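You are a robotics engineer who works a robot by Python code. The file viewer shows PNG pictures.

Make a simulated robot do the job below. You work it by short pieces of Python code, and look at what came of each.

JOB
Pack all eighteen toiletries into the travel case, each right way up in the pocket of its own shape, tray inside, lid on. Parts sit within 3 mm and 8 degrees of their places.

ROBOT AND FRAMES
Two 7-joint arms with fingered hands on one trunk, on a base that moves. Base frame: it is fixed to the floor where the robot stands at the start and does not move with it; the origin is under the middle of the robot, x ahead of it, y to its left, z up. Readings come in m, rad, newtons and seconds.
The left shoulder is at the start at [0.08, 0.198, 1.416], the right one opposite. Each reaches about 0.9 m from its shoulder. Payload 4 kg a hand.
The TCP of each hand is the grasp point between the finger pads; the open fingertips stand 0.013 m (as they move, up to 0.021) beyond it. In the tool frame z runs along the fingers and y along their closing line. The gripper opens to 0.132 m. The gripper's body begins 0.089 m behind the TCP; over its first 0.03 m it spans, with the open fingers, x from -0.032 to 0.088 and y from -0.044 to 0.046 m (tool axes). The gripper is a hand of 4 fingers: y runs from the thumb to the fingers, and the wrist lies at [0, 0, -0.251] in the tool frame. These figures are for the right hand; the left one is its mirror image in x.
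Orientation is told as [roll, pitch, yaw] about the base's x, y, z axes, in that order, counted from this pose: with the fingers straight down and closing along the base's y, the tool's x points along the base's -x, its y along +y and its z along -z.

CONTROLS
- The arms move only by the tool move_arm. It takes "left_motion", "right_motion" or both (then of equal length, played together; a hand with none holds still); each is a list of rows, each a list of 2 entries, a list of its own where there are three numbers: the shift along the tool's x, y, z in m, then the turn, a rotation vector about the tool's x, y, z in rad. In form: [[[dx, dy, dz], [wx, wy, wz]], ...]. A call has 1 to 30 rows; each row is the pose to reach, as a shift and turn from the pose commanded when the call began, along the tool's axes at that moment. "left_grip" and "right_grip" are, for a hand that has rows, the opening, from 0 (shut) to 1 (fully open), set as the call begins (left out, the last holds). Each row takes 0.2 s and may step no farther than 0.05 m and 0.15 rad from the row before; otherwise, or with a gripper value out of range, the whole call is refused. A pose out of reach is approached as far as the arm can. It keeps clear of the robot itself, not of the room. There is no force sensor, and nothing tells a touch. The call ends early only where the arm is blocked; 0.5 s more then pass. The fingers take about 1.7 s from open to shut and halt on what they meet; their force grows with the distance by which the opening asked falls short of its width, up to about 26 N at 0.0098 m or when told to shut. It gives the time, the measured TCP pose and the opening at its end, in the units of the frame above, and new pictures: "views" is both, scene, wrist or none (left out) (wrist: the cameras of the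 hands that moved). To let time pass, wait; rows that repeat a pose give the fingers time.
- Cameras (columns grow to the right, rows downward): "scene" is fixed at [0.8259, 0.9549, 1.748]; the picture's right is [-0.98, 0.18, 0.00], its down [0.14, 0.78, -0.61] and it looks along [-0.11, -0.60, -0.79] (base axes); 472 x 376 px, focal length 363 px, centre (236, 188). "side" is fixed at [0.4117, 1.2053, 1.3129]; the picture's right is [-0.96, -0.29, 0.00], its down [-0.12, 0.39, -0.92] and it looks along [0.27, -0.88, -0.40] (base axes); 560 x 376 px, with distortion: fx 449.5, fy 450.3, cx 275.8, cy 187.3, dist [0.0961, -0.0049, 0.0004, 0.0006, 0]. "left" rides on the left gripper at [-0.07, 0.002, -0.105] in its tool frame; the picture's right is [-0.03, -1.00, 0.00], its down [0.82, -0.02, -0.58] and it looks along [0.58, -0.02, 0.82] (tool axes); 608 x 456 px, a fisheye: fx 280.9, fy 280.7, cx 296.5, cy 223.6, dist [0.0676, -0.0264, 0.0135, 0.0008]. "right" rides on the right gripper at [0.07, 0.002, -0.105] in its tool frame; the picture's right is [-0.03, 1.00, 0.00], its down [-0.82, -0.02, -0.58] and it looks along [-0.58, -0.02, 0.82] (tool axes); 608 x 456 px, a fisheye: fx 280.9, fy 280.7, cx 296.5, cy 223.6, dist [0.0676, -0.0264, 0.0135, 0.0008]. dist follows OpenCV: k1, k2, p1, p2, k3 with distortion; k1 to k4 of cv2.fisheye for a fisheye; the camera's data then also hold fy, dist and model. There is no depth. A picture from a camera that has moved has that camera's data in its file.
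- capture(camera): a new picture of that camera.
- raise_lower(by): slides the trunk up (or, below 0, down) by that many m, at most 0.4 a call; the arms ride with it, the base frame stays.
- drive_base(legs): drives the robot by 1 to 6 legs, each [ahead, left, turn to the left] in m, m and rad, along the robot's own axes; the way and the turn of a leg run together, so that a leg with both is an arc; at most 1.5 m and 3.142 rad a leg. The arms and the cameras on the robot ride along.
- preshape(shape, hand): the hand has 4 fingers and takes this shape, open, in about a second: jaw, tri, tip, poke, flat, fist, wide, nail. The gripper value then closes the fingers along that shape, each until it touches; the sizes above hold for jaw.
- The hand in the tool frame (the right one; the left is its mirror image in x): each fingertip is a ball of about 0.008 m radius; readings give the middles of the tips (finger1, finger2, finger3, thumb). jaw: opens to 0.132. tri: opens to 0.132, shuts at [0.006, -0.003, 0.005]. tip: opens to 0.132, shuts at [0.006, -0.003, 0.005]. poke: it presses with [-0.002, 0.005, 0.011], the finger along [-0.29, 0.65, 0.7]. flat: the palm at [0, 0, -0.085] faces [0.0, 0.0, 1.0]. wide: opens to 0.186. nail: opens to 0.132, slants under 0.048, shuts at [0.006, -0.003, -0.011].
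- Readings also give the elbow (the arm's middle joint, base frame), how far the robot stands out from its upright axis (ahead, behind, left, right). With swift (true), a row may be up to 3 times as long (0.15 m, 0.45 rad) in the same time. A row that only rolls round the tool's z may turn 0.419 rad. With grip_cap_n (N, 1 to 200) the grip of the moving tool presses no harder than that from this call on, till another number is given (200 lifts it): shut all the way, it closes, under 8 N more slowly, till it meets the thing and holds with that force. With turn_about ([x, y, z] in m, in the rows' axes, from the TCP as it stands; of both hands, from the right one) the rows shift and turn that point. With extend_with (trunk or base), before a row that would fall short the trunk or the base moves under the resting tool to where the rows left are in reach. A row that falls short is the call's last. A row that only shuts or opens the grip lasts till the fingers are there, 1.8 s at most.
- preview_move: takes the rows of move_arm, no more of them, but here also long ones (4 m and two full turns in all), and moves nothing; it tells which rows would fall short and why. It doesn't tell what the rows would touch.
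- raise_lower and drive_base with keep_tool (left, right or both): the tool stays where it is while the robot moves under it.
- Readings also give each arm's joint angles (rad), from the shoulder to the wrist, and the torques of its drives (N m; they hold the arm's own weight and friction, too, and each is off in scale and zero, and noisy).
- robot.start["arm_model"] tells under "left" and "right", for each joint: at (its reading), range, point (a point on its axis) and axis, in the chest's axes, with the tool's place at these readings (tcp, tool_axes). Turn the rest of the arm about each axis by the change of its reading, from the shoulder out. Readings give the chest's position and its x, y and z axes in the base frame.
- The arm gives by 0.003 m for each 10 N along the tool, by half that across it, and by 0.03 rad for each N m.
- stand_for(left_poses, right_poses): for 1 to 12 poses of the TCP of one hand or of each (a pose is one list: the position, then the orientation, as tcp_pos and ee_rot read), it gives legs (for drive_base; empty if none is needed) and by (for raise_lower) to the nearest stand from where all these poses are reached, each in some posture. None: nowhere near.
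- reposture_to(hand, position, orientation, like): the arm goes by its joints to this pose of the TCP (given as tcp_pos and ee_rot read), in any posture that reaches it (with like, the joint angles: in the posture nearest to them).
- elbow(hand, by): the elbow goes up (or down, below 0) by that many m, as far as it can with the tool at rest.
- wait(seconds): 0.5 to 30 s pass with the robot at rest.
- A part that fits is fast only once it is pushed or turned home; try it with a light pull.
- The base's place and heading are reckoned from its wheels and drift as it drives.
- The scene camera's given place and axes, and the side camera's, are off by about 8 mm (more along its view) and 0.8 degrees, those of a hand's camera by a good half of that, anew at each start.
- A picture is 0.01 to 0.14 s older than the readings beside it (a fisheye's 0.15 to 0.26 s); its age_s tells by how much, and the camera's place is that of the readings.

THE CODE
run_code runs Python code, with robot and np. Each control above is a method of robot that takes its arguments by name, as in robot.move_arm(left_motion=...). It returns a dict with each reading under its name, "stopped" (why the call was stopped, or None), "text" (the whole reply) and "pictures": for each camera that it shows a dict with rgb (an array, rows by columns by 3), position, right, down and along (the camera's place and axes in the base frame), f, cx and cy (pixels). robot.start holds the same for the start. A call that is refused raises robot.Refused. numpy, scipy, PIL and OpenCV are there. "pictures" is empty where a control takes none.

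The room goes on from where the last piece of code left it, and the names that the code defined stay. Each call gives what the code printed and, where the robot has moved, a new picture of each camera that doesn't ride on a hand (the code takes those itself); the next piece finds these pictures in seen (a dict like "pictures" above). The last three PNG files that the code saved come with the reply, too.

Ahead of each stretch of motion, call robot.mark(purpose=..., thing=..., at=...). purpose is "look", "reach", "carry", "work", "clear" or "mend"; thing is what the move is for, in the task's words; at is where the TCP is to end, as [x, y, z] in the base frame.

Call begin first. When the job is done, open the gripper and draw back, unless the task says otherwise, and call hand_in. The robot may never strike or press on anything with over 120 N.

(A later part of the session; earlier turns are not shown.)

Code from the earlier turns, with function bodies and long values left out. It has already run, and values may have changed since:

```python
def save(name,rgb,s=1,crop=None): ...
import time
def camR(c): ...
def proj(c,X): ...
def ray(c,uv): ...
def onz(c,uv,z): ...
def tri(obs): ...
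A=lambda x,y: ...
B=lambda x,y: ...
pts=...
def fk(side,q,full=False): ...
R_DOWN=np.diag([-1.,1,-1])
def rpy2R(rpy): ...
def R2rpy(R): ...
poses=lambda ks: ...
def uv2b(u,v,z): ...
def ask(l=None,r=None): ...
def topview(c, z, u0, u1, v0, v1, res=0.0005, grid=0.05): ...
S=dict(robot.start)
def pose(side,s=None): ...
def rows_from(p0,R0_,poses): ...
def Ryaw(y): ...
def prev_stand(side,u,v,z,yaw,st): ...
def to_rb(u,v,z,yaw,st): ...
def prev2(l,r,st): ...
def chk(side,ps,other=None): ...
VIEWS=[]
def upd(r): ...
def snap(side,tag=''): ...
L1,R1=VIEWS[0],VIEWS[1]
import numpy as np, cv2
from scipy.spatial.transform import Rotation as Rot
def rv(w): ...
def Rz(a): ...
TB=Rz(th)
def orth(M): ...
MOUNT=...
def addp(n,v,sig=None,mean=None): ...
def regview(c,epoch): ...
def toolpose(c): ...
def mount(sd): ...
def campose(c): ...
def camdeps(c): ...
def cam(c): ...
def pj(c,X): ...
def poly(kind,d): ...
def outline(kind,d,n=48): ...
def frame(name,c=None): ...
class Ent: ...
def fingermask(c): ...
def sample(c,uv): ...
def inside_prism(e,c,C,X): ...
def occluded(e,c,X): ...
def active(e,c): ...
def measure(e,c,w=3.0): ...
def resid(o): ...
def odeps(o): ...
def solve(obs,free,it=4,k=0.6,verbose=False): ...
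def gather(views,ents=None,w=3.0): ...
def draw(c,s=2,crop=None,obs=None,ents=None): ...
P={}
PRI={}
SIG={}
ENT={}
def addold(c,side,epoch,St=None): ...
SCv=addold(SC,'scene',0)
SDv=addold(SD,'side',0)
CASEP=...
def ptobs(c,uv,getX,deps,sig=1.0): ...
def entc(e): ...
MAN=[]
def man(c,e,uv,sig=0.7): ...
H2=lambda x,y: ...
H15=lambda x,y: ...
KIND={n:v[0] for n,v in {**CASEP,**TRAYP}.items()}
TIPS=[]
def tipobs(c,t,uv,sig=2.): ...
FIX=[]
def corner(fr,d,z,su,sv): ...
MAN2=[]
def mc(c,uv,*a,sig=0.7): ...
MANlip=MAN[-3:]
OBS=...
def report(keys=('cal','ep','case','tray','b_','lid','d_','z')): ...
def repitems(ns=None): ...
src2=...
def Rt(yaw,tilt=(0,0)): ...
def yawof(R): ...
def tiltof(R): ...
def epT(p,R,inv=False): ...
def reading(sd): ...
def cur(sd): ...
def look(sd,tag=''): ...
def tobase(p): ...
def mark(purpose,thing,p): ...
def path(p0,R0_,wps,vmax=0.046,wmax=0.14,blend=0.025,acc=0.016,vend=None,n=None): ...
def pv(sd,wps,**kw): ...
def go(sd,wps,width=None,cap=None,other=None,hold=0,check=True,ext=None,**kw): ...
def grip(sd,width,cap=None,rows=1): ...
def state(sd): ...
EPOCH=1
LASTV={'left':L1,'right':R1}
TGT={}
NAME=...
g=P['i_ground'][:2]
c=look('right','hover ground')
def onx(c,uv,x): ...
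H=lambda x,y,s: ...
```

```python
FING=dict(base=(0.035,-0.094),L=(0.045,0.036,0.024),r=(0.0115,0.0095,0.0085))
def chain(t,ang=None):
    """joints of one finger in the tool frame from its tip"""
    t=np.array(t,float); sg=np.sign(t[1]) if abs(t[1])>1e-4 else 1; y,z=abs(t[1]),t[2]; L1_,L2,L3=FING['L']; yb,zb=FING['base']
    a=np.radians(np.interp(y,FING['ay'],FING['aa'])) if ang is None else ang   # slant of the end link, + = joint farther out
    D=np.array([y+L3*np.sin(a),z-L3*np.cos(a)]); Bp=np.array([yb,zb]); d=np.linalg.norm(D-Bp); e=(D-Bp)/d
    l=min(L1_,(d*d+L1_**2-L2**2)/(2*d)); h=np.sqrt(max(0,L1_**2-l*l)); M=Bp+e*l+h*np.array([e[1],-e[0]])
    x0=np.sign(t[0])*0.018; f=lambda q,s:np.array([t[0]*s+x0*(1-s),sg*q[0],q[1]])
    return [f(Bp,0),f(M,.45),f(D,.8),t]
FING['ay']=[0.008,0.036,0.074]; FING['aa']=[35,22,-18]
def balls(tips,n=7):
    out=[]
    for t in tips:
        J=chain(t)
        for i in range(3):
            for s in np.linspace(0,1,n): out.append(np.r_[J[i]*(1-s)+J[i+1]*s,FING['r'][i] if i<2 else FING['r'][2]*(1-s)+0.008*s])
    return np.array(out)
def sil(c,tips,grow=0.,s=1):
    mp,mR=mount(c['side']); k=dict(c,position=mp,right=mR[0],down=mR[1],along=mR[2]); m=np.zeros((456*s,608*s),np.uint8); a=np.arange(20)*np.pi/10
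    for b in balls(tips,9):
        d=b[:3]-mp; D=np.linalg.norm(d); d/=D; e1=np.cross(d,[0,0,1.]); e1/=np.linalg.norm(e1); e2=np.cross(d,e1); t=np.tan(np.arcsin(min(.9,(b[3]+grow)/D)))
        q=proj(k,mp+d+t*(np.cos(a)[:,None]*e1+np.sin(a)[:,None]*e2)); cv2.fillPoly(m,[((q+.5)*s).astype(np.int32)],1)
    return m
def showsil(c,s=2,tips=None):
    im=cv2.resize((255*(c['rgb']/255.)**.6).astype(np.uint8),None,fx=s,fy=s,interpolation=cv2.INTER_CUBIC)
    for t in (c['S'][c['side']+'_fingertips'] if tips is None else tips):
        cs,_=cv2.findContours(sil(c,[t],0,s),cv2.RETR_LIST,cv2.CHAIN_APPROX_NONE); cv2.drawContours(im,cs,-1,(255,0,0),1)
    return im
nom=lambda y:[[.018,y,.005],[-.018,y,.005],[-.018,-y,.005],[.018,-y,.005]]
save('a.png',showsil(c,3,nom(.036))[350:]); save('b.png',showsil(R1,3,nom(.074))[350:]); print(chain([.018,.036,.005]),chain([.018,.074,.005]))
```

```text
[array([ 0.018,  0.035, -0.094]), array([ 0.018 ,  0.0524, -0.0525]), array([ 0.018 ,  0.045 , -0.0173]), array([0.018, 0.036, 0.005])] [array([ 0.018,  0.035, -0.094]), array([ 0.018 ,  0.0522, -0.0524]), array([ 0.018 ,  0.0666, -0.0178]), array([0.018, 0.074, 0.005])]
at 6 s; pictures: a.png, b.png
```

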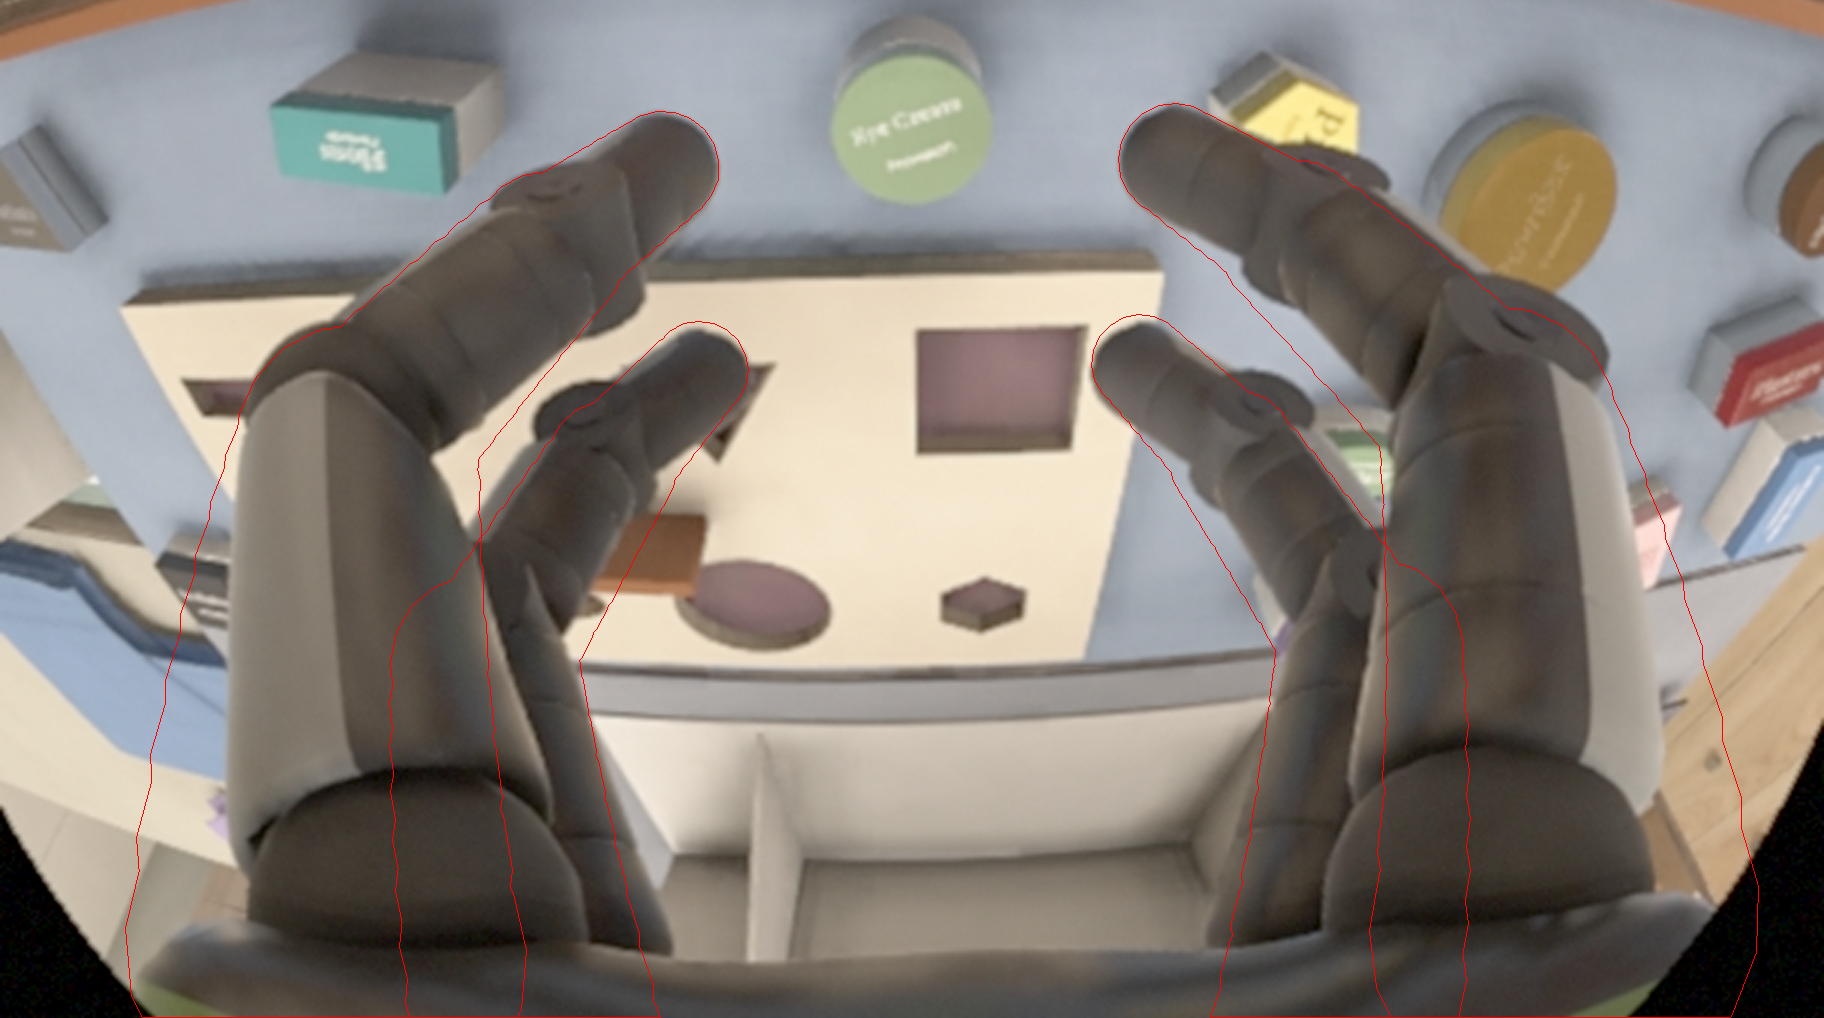

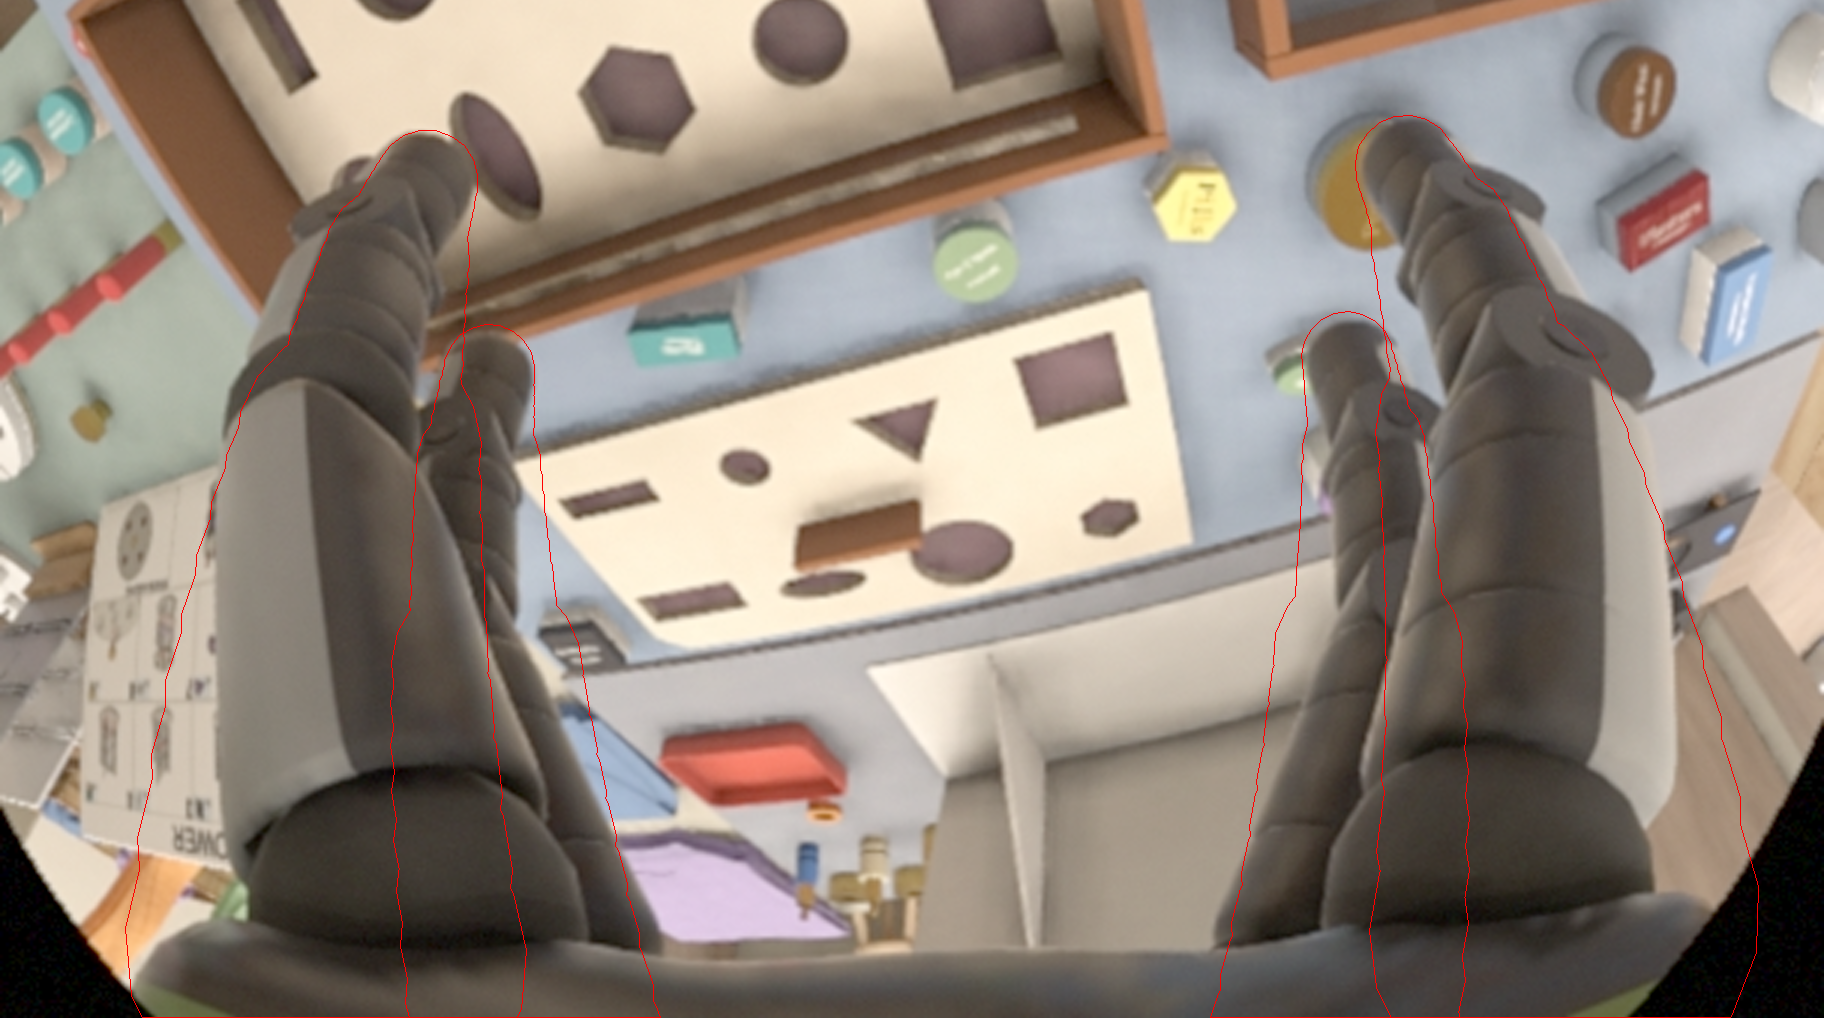

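```python
FING.update(base=(0.031,-0.094),L=(0.0475,0.036,0.024),r=(0.0108,0.009,0.008),aa=[38,24,-16])
def fingermask(c):
    if 'mask' in c: return c['mask']
    Hh,W=c['rgb'].shape[:2]; m=np.zeros((Hh,W),np.uint8)
    if c['side'] in MOUNT:
        m=sil(c,c['S'][c['side']+'_fingertips'],0.003); m[400:]=1; yy,xx=np.mgrid[:Hh,:W]; m[np.hypot(xx-c['cx'],yy-c['cy'])>318]=1
    m[:3]=1;m[-3:]=1;m[:,:3]=1;m[:,-3:]=1
    c['mask']=m; return m
for v in VIEWS: v.pop('mask',None)
addp('z_cfloor',[-0.013],0.005); addp('z_tfloor',[-0.009],0.005)
def selfloor(e,c,X,N,C):
    # the foot of a pocket wall that faces the camera and is seen through the pocket's mouth
    d=C-X; dz=-P[e.z][0]; sh=d[:,:2]/d[:,2:]*dz; ok=-(sh*N[:,:2]).sum(1)>0.0035
    p,R=frame(e.fr); Q=(((X-p)@R)[:,:2]+sh@R[:2,:2]-P[e.loc])@Rz(e.yaw0)[:2,:2]; O,On=outline(e.kind,P[e.dim],48)
    return ok&np.all(((Q[:,None]-O[None])*On[None]).sum(2)<-0.002,axis=1)&(np.linalg.norm(d,axis=1)<0.33)
for n in KIND:
    e=ENT['p_'+n]; ENT['f_'+n]=Ent('f_'+n,e.kind,e.dim,e.fr,e.loc,'z_cfloor' if e.fr=='case' else 'z_tfloor',e.yaw0,'line',sel=selfloor,bias='b_line'); ENT['f_'+n].pol=[0,1,-1]; ENT['f_'+n].floor=True
_occ=occluded
def occluded(e,c,X):
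    if getattr(e,'floor',False): return _occ(ENT['p_'+e.name[2:]],c,X)
    return _occ(e,c,X)
EXTRA=TIPS+FIX+MAN2+MANlip[:1]
OB={}
def allobs(): return [o for v in OB.values() for o in v]+EXTRA
def refit(views,ws=(3,1.5),free=lambda n:True,it=2,glob=True):
    for w in ws:
        for v in views: OB[v['id']]=gather([v],w=w)
        r=solve(allobs() if glob else [o for v in views for o in OB[v['id']]],free,it=it)
    return r
t0=time.time(); print(refit(VIEWS,(3,2,1.5)),time.time()-t0); report(); repitems()
save('a.png',draw(c,3,None,OB[c['id']]))
```

```text
(5664, 0.11385872399095123) 15.16220736503601
cal_left [ 0.0043 -0.0012 -0.0023 -0.0028  0.0074 -0.0012] [0.0007 0.0007 0.0007 0.0025 0.0023 0.0025]
cal_right [-0.0048 -0.0041  0.0048 -0.0031  0.0038  0.0045] [0.0005 0.0006 0.0006 0.0015 0.0018 0.0021]
cal_scene [-0.0036  0.0032  0.0031 -0.0116  0.016  -0.0048] [0.002  0.0019 0.0025 0.0015 0.0019 0.002 ]
cal_side [-0.0016 -0.0022 -0.0027  0.0062  0.0043  0.0005] [0.0023 0.0024 0.0013 0.0008 0.0022 0.0014]
ep1 [ 0.  0.  0.  0. -0. -0.] [0. 0. 0. 0. 0. 0.]
ep0 [-0.0001 -0.0003 -0.     -0.0001 -0.      0.0022] [0.0012 0.0011 0.0004 0.0009 0.0009 0.002 ]
b_pocket [-0.1718] [0.0227]
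b_top [-0.1188] [0.0463]
b_line [0.0024] [0.0997]
case [ 0.6701 -0.1689  0.8404 -0.0126] [0.0009 0.0011 0.0008 0.0029]
tray [ 0.9557 -0.173   0.8335 -0.0005] [0.0015 0.0014 0.0009 0.004 ]
z_rim [0.0555] [0.0006]
d_rim_in [0.0918 0.1691] None
d_rim_out [0.0962 0.1739] [0.0005 0.0008]
ztab [0.8224] [0.0011]
lid [ 0.6729  0.2312  0.858  -0.0015] [0.0008 0.0008 0.001  0.0029]
d_lid_out [0.1007 0.178 ] [0.0005 0.0006]
d_lid_in [0.093 0.17 ] None
z_cfloor [-0.0109] [0.0009]
z_tfloor [-0.0094] [0.0004]
blue    [0.9852 0.3478] 6.2 top 0.8502 item [71.1 39.7] pocket [73.2 41. ] [0.0428 0.1326] sd [0.4 0.5]
ground  [ 0.8175 -0.0704] 0.1 top 0.8525 item [33.2] pocket [35.2] [0.0429 0.066 ] sd [0.2]
phex    [1.0089 0.0844] -1.3 top 0.8577 item [45.6] pocket [47.7] [ 0.0429 -0.0009] sd [1.]
gray    [0.9605 0.4357] 19.7 top 0.8471 item [58.3 28.4] pocket [61.  31.6] [ 0.0431 -0.0677] sd [0.4 0.3]
white   [0.8484 0.3892] 0.2 top 0.8585 item [50.3] pocket [52.9] [ 0.043  -0.1345] sd [0.3]
orange  [0.7189 0.4511] 12.8 top 0.8642 item [35.] pocket [37.2] [-0.044   0.1327] sd [0.3]
soap    [0.967  0.1753] 36.8 top 0.8471 item [69.1 43.9] pocket [70.9 45.6] [-0.0442  0.0659] sd [0.8 0.9]
red     [0.9062 0.2726] 105.9 top 0.8480 item [56.6 31.4] pocket [59.  33.7] [-0.0441 -0.0009] sd [0.4 0.3]
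brown   [0.8295 0.2413] -0.1 top 0.8481 item [42.2] pocket [44.3] [-0.0442 -0.0678] sd [0.2]
teal    [ 0.8112 -0.1963] 78.3 top 0.8574 item [45.6 18.3] pocket [46.7 20.5] [-0.0438 -0.1347] sd [0.3 0.2]
yhex    [0.8249 0.0205] 11.9 top 0.8442 item [35.] pocket [36.1] [0.05   0.1265] sd [0.2]
powder  [0.8445 0.1045] 0.1 top 0.8419 item [57.5] pocket [58.6] [0.0503 0.0423] sd [0.2]
gell    [0.9368 0.074 ] 81.4 top 0.8414 item [51.9 23.3] pocket [53.9 23.5] [ 0.0508 -0.0419] sd [1.5 1.1]
pink    [1.0119 0.2682] 23.8 top 0.8460 item [62.2 21.1] pocket [67.1 26.7] [ 0.0449 -0.1262] sd [0.4 0.7]
black   [ 1.023  -0.3946] -4.0 top 0.8428 item [45.4] pocket [47.1] [-0.0512  0.1262] sd [0.8]
tri     [ 0.816  -0.3544] 65.2 top 0.8393 item [46.3] pocket [52.2] [-0.0508  0.042 ] sd [3.2]
lip     [ 0.5704 -0.4015] -0.0 top 0.8446 item [23.4] pocket [26.4] [-0.0506 -0.0424] sd [4.]
purpn   [0.8229 0.4675] -15.8 top 0.8433 item [57. 17.] pocket [59.  17.5] [-0.0504 -0.1265] sd [0.4 0.5]
at 6 s; pictures: a.png
```

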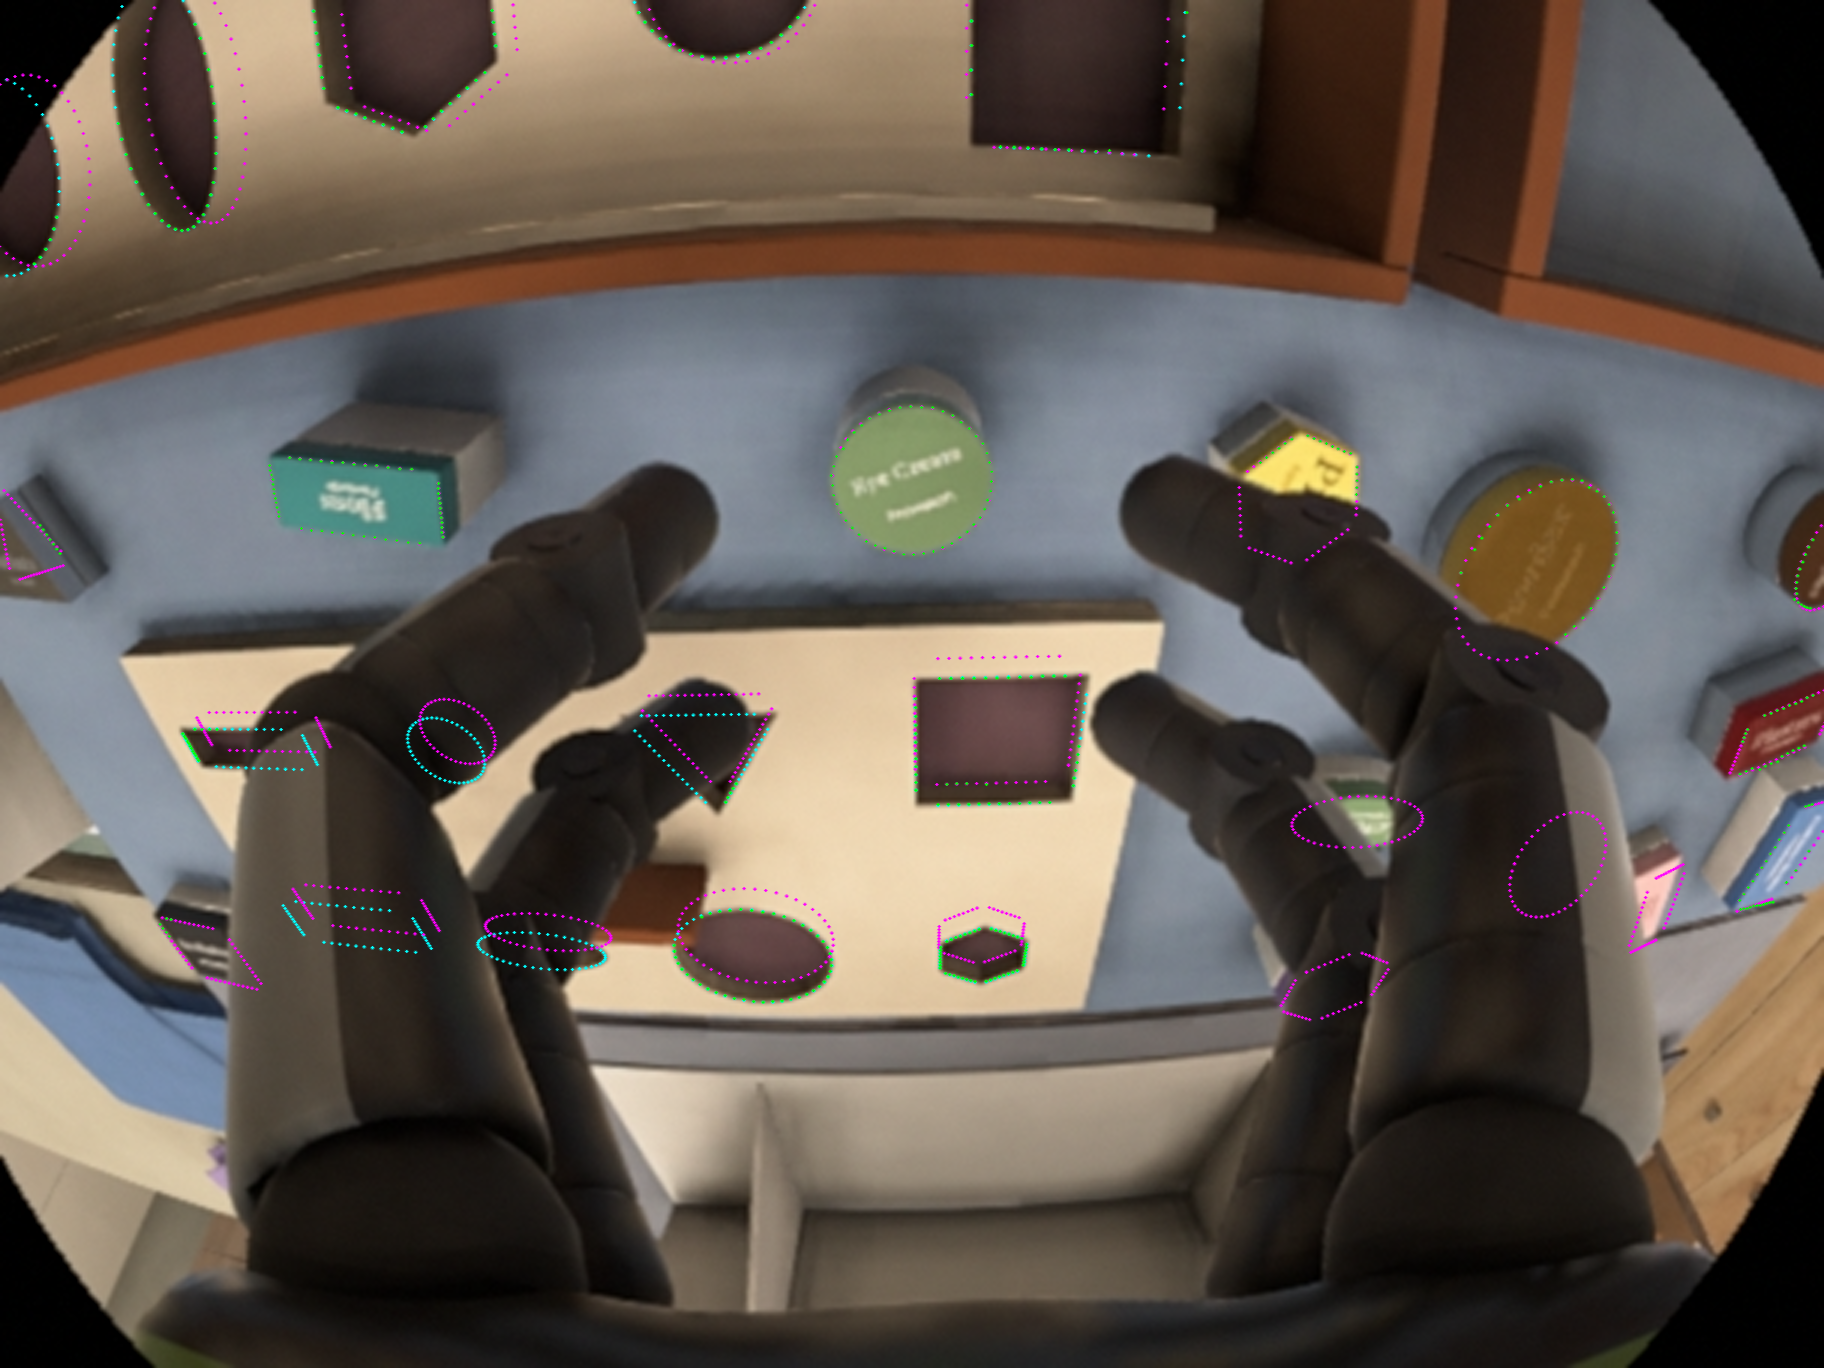

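```python
ZT=0.822
for n in KIND:
    t=P['_H'+n][0]+P['i_'+n][2]; P['i_'+n][2]=ZT; PRI['i_'+n][0][2]=ZT; P['_H'+n][0]=t-ZT
def top(n): return P['_H'+n][0]+P['i_'+n][2]
state('right')
g=P['i_ground'][:2]; pg=np.r_[g,top('ground')-0.0015]
go('right',[(pg,Rt(0))],vend=0.008)
grip('right',0,cap=10)
c=look('right','grasp ground'); state('right'); print(pg)
save('a.png',np.vstack([draw(c,2.5,(0,0,608,400),ents=[e for e in ENT.values() if e.mode!='line'])])); save('b.png',showsil(c,2))
```

```text
right t 6.0 p [ 0.8156 -0.0705  0.916 ] yaw -0.19 tilt [0.28 0.02] w 0.0559 q [-0.553, 0.176, 0.623, 0.93, 2.405, 2.142, 1.07]
   tips [[0.0176, 0.0357, 0.0052], [-0.0178, 0.0362, 0.0046], [-0.0179, -0.0356, 0.005], [0.018, -0.0355, 0.005]]
right t 9.5 p [ 0.8173 -0.0714  0.8508] yaw 0.34 tilt [-0.21 -0.1 ] w 0.0123 q [-0.553, 0.265, 0.431, 0.857, 2.536, 1.881, 1.201]
   tips [[0.018, 0.0136, 0.0052], [-0.0178, 0.0135, 0.0061], [-0.0182, -0.0122, 0.0054], [0.0192, -0.0146, 0.0046]]
[ 0.8175 -0.0704  0.851 ]
at 10 s; pictures: scene, side, a.png, b.png
```

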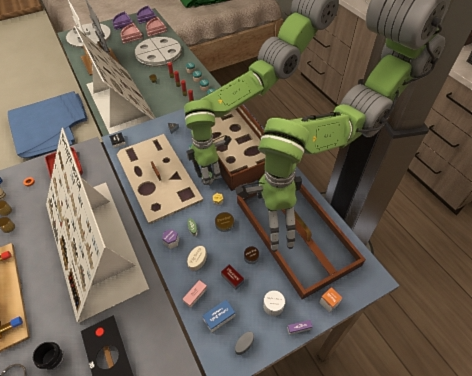

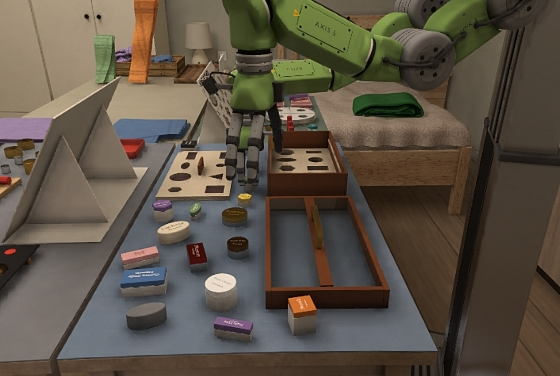

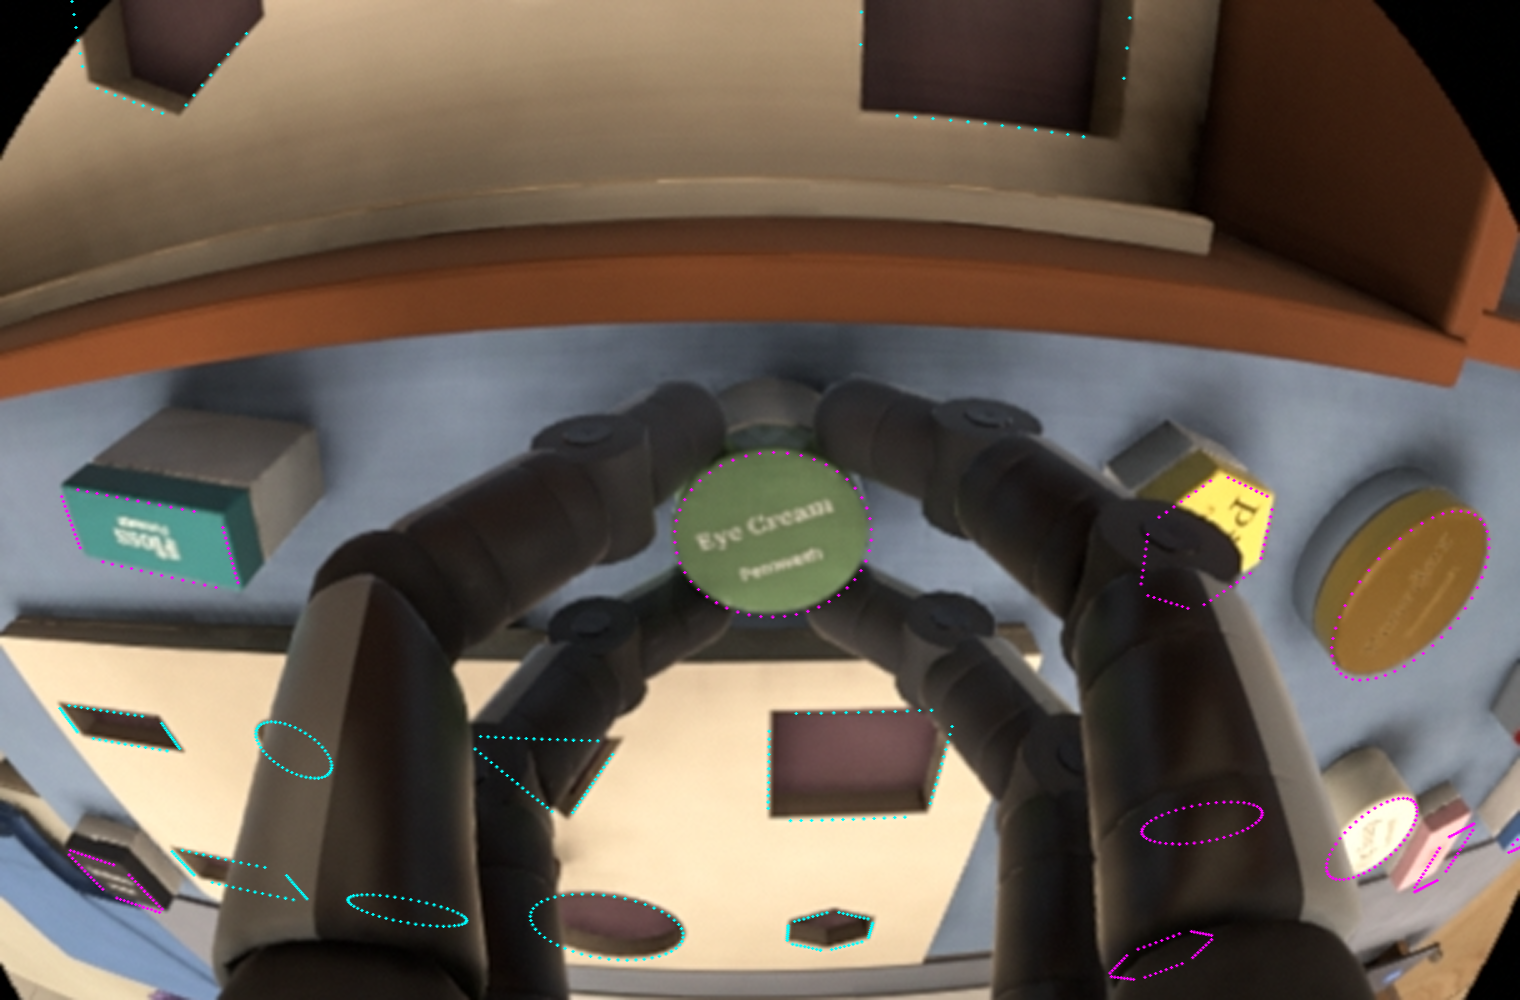

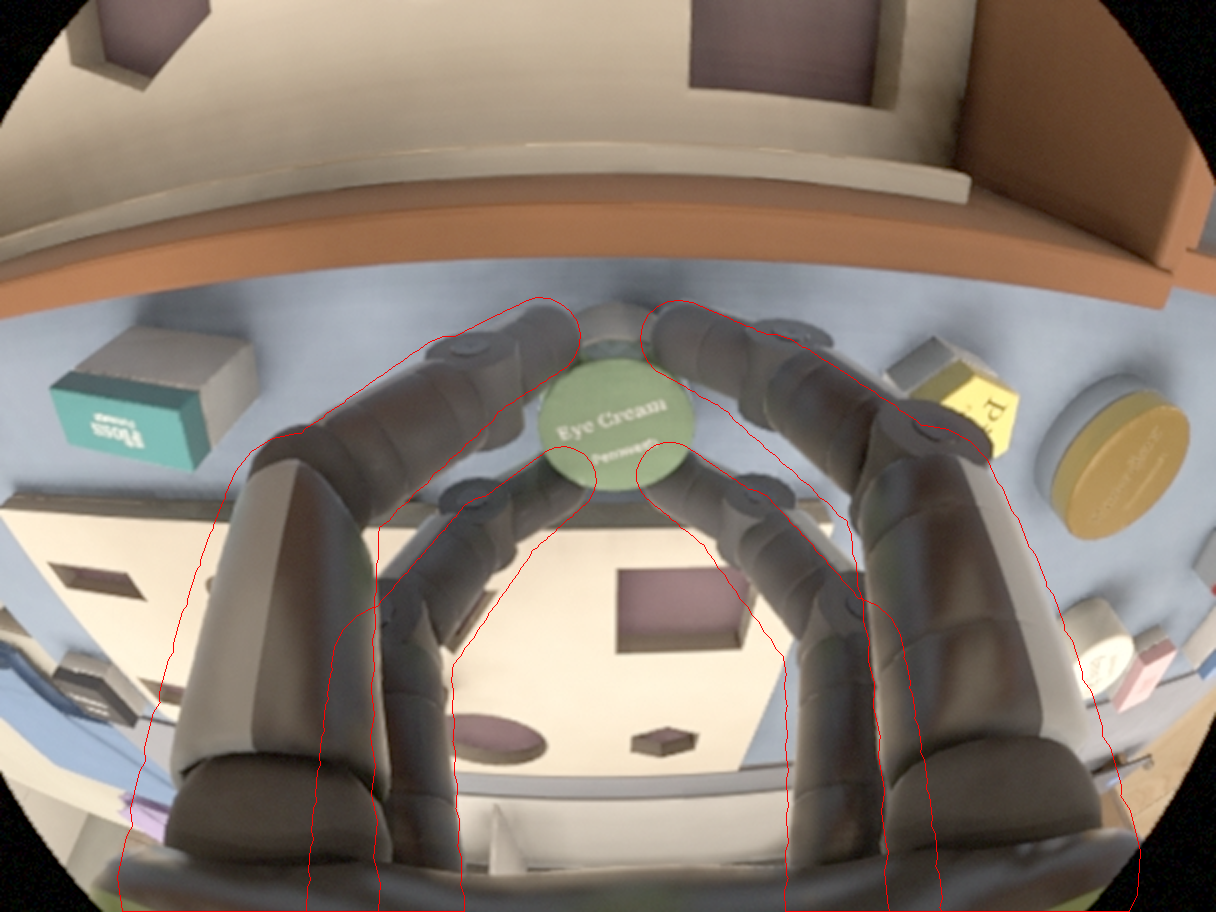

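```python
src3=r'''
def nearmask(c):
    if 'nmask' not in c:
        sx=1 if c['side']=='right' else -1; T=np.array(c['S'][c['side']+'_fingertips'])
        m=sil(c,[t for t in T if t[0]*sx>0.004],0.0008); m[400:]=1; c['nmask']=m
    return c['nmask']
_fm=fingermask
def measure2(e,c,w=3.0):
    global fingermask
    if e.fr.startswith('h_'): fingermask=nearmask
    try: return _measure(e,c,w)
    finally: fingermask=_fm
def handpose(c,p,R):
    tp,tR=toolpose(c); M=(tR@R_DOWN).T@R; yaw=np.arctan2(M[1,0]-M[0,1],M[0,0]+M[1,1]); w=Rot.from_matrix(M@Rz(-yaw)).as_rotvec()
    return np.r_[tR.T@(p-tp),w[0],w[1],yaw]
def take(n,c,flat=True):
    """from view c on, item n rides in the hand"""
    e=ENT[n]; e.valid=[e.valid[0],c['id']]; p,R=frame(e.fr); k='h_%s%d'%(n,c['id']); ENT['old%d_%s'%(c['id'],n)]=e
    addp(k,handpose(c,p,R),[0.004,0.004,0.003,0.05,0.05,0.2 if KIND[n]!='circle' else 1e-4])
    h=Ent(n,e.kind,e.dim,k,z=e.z,mode='top',valid=[c['id'],10**9],n=72); h.side=c['side']; ENT[n]=h; HELD[c['side']]=n
    if flat:
        z0=p[2]
        def fn():
            q,Q=frame(k,c); return np.array([(q[2]-z0)/0.0003,Q[0,2]/0.01,Q[1,2]/0.01])
        EXTRA.append(dict(fn=fn,deps=[k]+camdeps(c),sig=1.,k=3))
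def retake(n,c,sig=(0.0006,0.0006,0.0004,0.012,0.012,0.02)):
    """a fresh in-hand pose from view c on, tied loosely to the last"""
    e=ENT[n]; e.valid=[e.valid[0],c['id']]; k='h_%s%d'%(n,c['id']); k0=e.fr; ENT['old%d_%s'%(c['id'],n)]=e
    addp(k,P[k0]); h=Ent(n,e.kind,e.dim,k,z=e.z,mode='top',valid=[c['id'],10**9],n=72); h.side=c['side']; ENT[n]=h
    sg=np.array(sig); sg[5]=sg[5] if KIND[n]!='circle' else 1e-4
    o=dict(fn=lambda:(P[k]-P[k0])/sg,deps=[k,k0],sig=1.,k=2,tie=k); EXTRA.append(o)
def pocket(n):
    e=ENT['p_'+n]; p,R=frame(e.fr); return p+R@np.r_[P[e.loc],0],R@Rz(e.yaw0)
def depth(n): return -P['z_cfloor' if n in CASEP else 'z_tfloor'][0]
def placed(n):
    e=ENT[n]; i=len(VIEWS); e.valid=[e.valid[0],i]; ENT['old%d_%s'%(i,n)]=e; HELD[e.side]=None
    p,R=pocket(n); k='s_%s%d'%(n,i); addp(k,[p[0],p[1],p[2]-depth(n),np.arctan2(R[1,0],R[0,0]),0,0],[0.001,0.001,0.003,0.04 if KIND[n]!='circle' else 1e-4,0.05,0.05])
    ENT[n]=Ent(n,e.kind,e.dim,k,z=e.z,mode='top',valid=[i,10**9]); DONE.append(n)
    for q in ('p_','f_'): ENT[q+n].valid=[0,i]
def toolfor(n,p,R):
    """tool pose that puts the held item's foot at p, R"""
    q=P[ENT[n].fr]; Rh=R_DOWN@rv([q[3],q[4],0])@Rz(q[5]); tR=R@Rh.T; return p-tR@q[:3],tR
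def sd_box(X,c,R,h):
    q=np.abs((X-c)@R)-h; return np.linalg.norm(np.maximum(q,0),axis=1)+np.minimum(q.max(1),0)
def sd_prism(X,e):
    p,R=frame(e.fr); Q=(X-p)@R; O,N=outline(e.kind,P[e.dim],48); d=(Q[:,:2]@N.T-(O*N).sum(1)).max(1); h=P[e.z][0]
    q=np.c_[d,np.abs(Q[:,2]-h/2)-h/2]; return np.linalg.norm(np.maximum(q,0),axis=1)+np.minimum(q.max(1),0)
def obstacles():
    o={}; p,R=frame(CASE[0]); a,b=P['d_rim_in']; A_,B_=P['d_rim_out']; zr=P['z_rim'][0]; bx=lambda c,h,R_=R,p_=p:(lambda X:sd_box(X,p_+R_@np.array(c),R_,np.array(h)))
    for s,nm in ((1,'+'),(-1,'-')):
        o['wall_u'+nm]=bx([s*(a+A_)/2,0,zr/2-0.01],[(A_-a)/2,B_,zr/2+0.01]); o['wall_v'+nm]=bx([0,s*(b+B_)/2,zr/2-0.01],[A_,(B_-b)/2,zr/2+0.01])
        l=P['d_ledge']; o['ledge'+nm]=bx([s*(a+l[0])/2,0,P['z_ledge'][0]-0.002],[(a-l[0])/2,l[1],0.002])
    o['post']=lambda X:sd_box(X,p+R@np.array([a,-b,zr/2]),R@Rz(np.pi/4),np.array([POST,POST,zr/2]))+10*((np.abs((X-p)@R)[:,:2]>[A_,B_]).any(1))
    o['insert']=bx([0,0,-0.009],[a,b,0.009]); o['table']=lambda X:X[:,2]-ZT+10*(X[:,0]<0.53)
    if 'tray' not in HELD.values():
        tp,tR=frame(TRAY[0]); o['tray']=bx([0,0,-0.006],[0.09,0.168,0.006],tR,tp); o['thandle']=bx([0,0,0.018],[0.004,0.033,0.018],tR,tp)
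    if 'lid' not in HELD.values():
        lp,lR=frame(LID[0]); o['lid']=bx([0,0,-0.018],[0.101,0.178,0.018],lR,lp); o['lhandle']=bx([0,0,0.02],[0.007,0.065,0.02],lR,lp)
    for n in KIND:
        if not ENT[n].fr.startswith('h_'): o[n]=(lambda X,e=ENT[n]:sd_prism(X,e))
    return o
def handballs(sd,tips):
    sx=1 if sd=='right' else -1; Bs=[balls(tips,5)]
    Bs.append(np.array([[x,y,z,0.015] for x in(-.02,0,.02) for y in(-.031,0,.031) for z in(-.104,-.125)]))
    Bs.append(np.array([[sx*0.075,y,-0.112,0.02] for y in(-.005,.005)])); return np.vstack(Bs)
def clear(sd,poses,tips=None,skip=(),held=True,show=0.006,quiet=False):
    Bs=handballs(sd,S[sd+'_fingertips'] if tips is None else tips); n=HELD.get(sd) if held else None; I=None
    if n in KIND:
        q=P[ENT[n].fr]; Rh=R_DOWN@rv([q[3],q[4],0])@Rz(q[5]); O=outline(KIND[n],P['di_'+n],120)[0][::3]
        I=np.vstack([np.c_[O,np.full(len(O),z)] for z in np.linspace(0,P['_H'+n][0],4)])@Rh.T+q[:3]
    res={}; Xh=np.vstack([p+Bs[:,:3]@R.T for p,R in poses]); rr=np.tile(Bs[:,3],len(poses)); Xi=None if I is None else np.vstack([p+I@R.T for p,R in poses])
    for k,f in obstacles().items():
        if k in skip: continue
        res[k]=float((f(Xh)-rr).min())
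        if Xi is not None and k not in('table','insert','tray'): res['item:'+k]=float(f(Xi).min())
    out={k:round(v*1000,1) for k,v in sorted(res.items(),key=lambda x:x[1]) if v<show}
    if not quiet: print('clearance mm',out)
    return out
def dense(sd,wps,**kw):
    p0,R0_=cur(sd); ps=[(p0,R0_)]+path(p0,R0_,wps,**kw); out=[]
    for (a,Ra),(b,Rb) in zip(ps[:-1],ps[1:]):
        w=Rot.from_matrix(Ra.T@Rb).as_rotvec(); out+=[(a*(1-s)+b*s,Ra@rv(w*s)) for s in(.25,.5,.75,1)]
    return out
'''
open('hand.py','w').write(src3); _measure=measure; exec(src3); measure=measure2
HELD={'left':None,'right':None}; DONE=[]; CASE=['case']; TRAY=['tray']; LID=['lid']; POST=0.011
take('ground',c)
addp('d_ledge',[0.0865,0.154],0.005); addp('z_ledge',[0.036],0.005)
def sel_inside(e,c,X,N,C): return np.linalg.norm(C-X,axis=1)<0.4
ENT['rim_out']=Ent('rim_out','rect','d_rim_out','case',z='z_rim',mode='line',n=160,sel=lambda e,c,X,N,C:(((C-X)*N).sum(1)<-0.01)&(np.linalg.norm(C-X,axis=1)<0.4),bias='b_line'); ENT['rim_out'].pol=[-1,0,1]
ENT['rim_in']=Ent('rim_in','rect','d_rim_in','case',z='z_rim',mode='line',n=160,sel=lambda e,c,X,N,C:(((C-X)*N).sum(1)<-0.01)&(np.linalg.norm(C-X,axis=1)<0.4),bias='b_line'); ENT['rim_in'].pol=[1,0,0]
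PRI['d_rim_in']=(P['d_rim_in'].copy(),np.array([.003,.003]))
ENT['ledge']=Ent('ledge','rect','d_ledge','case',z='z_ledge',mode='none',n=160,bias='b_line')
print(refit([c],(5,3),free=lambda n:n in('v%d'%c['id'],ENT['ground'].fr),glob=True))
print(refit([VIEWS[1],VIEWS[6],c,VIEWS[0]],(3,1.5))); report(); print(P[ENT['ground'].fr],SIG[ENT['ground'].fr])
es=[ENT[k] for k in('rim_out','rim_in','ledge','ground')]
save('a.png',np.vstack([draw(c,2.5,(0,0,608,260),OB[c['id']],es),draw(VIEWS[6],2.5,(0,0,608,160),OB[6],es)])); save('b.png',draw(R1,3,(0,0,608,260),OB[1],es))
```

```text
(6111, 0.11648222385244722)
(6416, 0.11349031444747762)
cal_left [ 0.0045 -0.0011 -0.0022 -0.0032  0.0072 -0.0009] [0.0006 0.0006 0.0007 0.0024 0.0023 0.0024]
cal_right [-0.0047 -0.0043  0.005  -0.0016  0.0033  0.0044] [0.0005 0.0006 0.0006 0.0012 0.0016 0.002 ]
cal_scene [-0.0042  0.0039  0.0044 -0.0109  0.0167 -0.0051] [0.0019 0.0018 0.0023 0.0014 0.0018 0.0019]
cal_side [-0.0017 -0.0014 -0.0025  0.0063  0.0045  0.0001] [0.0022 0.0022 0.0013 0.0007 0.0021 0.0013]
ep1 [ 0. -0.  0.  0. -0. -0.] [0. 0. 0. 0. 0. 0.]
ep0 [-0.0005 -0.0001 -0.0001 -0.0001  0.0001  0.002 ] [0.0011 0.0011 0.0004 0.0009 0.0009 0.0019]
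b_pocket [-0.188] [0.0218]
b_top [-0.0969] [0.0432]
b_line [-0.009] [0.0784]
case [ 0.6698 -0.1697  0.8401 -0.0114] [0.0008 0.0008 0.0007 0.0023]
tray [ 0.956  -0.1731  0.8333 -0.    ] [0.0014 0.0013 0.0008 0.0034]
z_rim [0.0556] [0.0002]
d_rim_in [0.0921 0.17  ] [0.0002 0.0004]
d_rim_out [0.0971 0.1754] [0.0002 0.0004]
ztab [0.8224] [0.0011]
lid [ 0.6729  0.2315  0.8577 -0.0014] [0.0008 0.0008 0.0009 0.0028]
d_lid_out [0.1008 0.1782] [0.0004 0.0005]
d_lid_in [0.093 0.17 ] None
z_cfloor [-0.0094] [0.0009]
z_tfloor [-0.0089] [0.0002]
d_ledge [0.0865 0.154 ] None
z_ledge [0.036] None
[ 0.0002  0.0005  0.0292  0.0031  0.003  -0.0036] [0.0007 0.0006 0.0005 0.0074 0.0064 0.0001]
at 10 s; pictures: a.png, b.png
```

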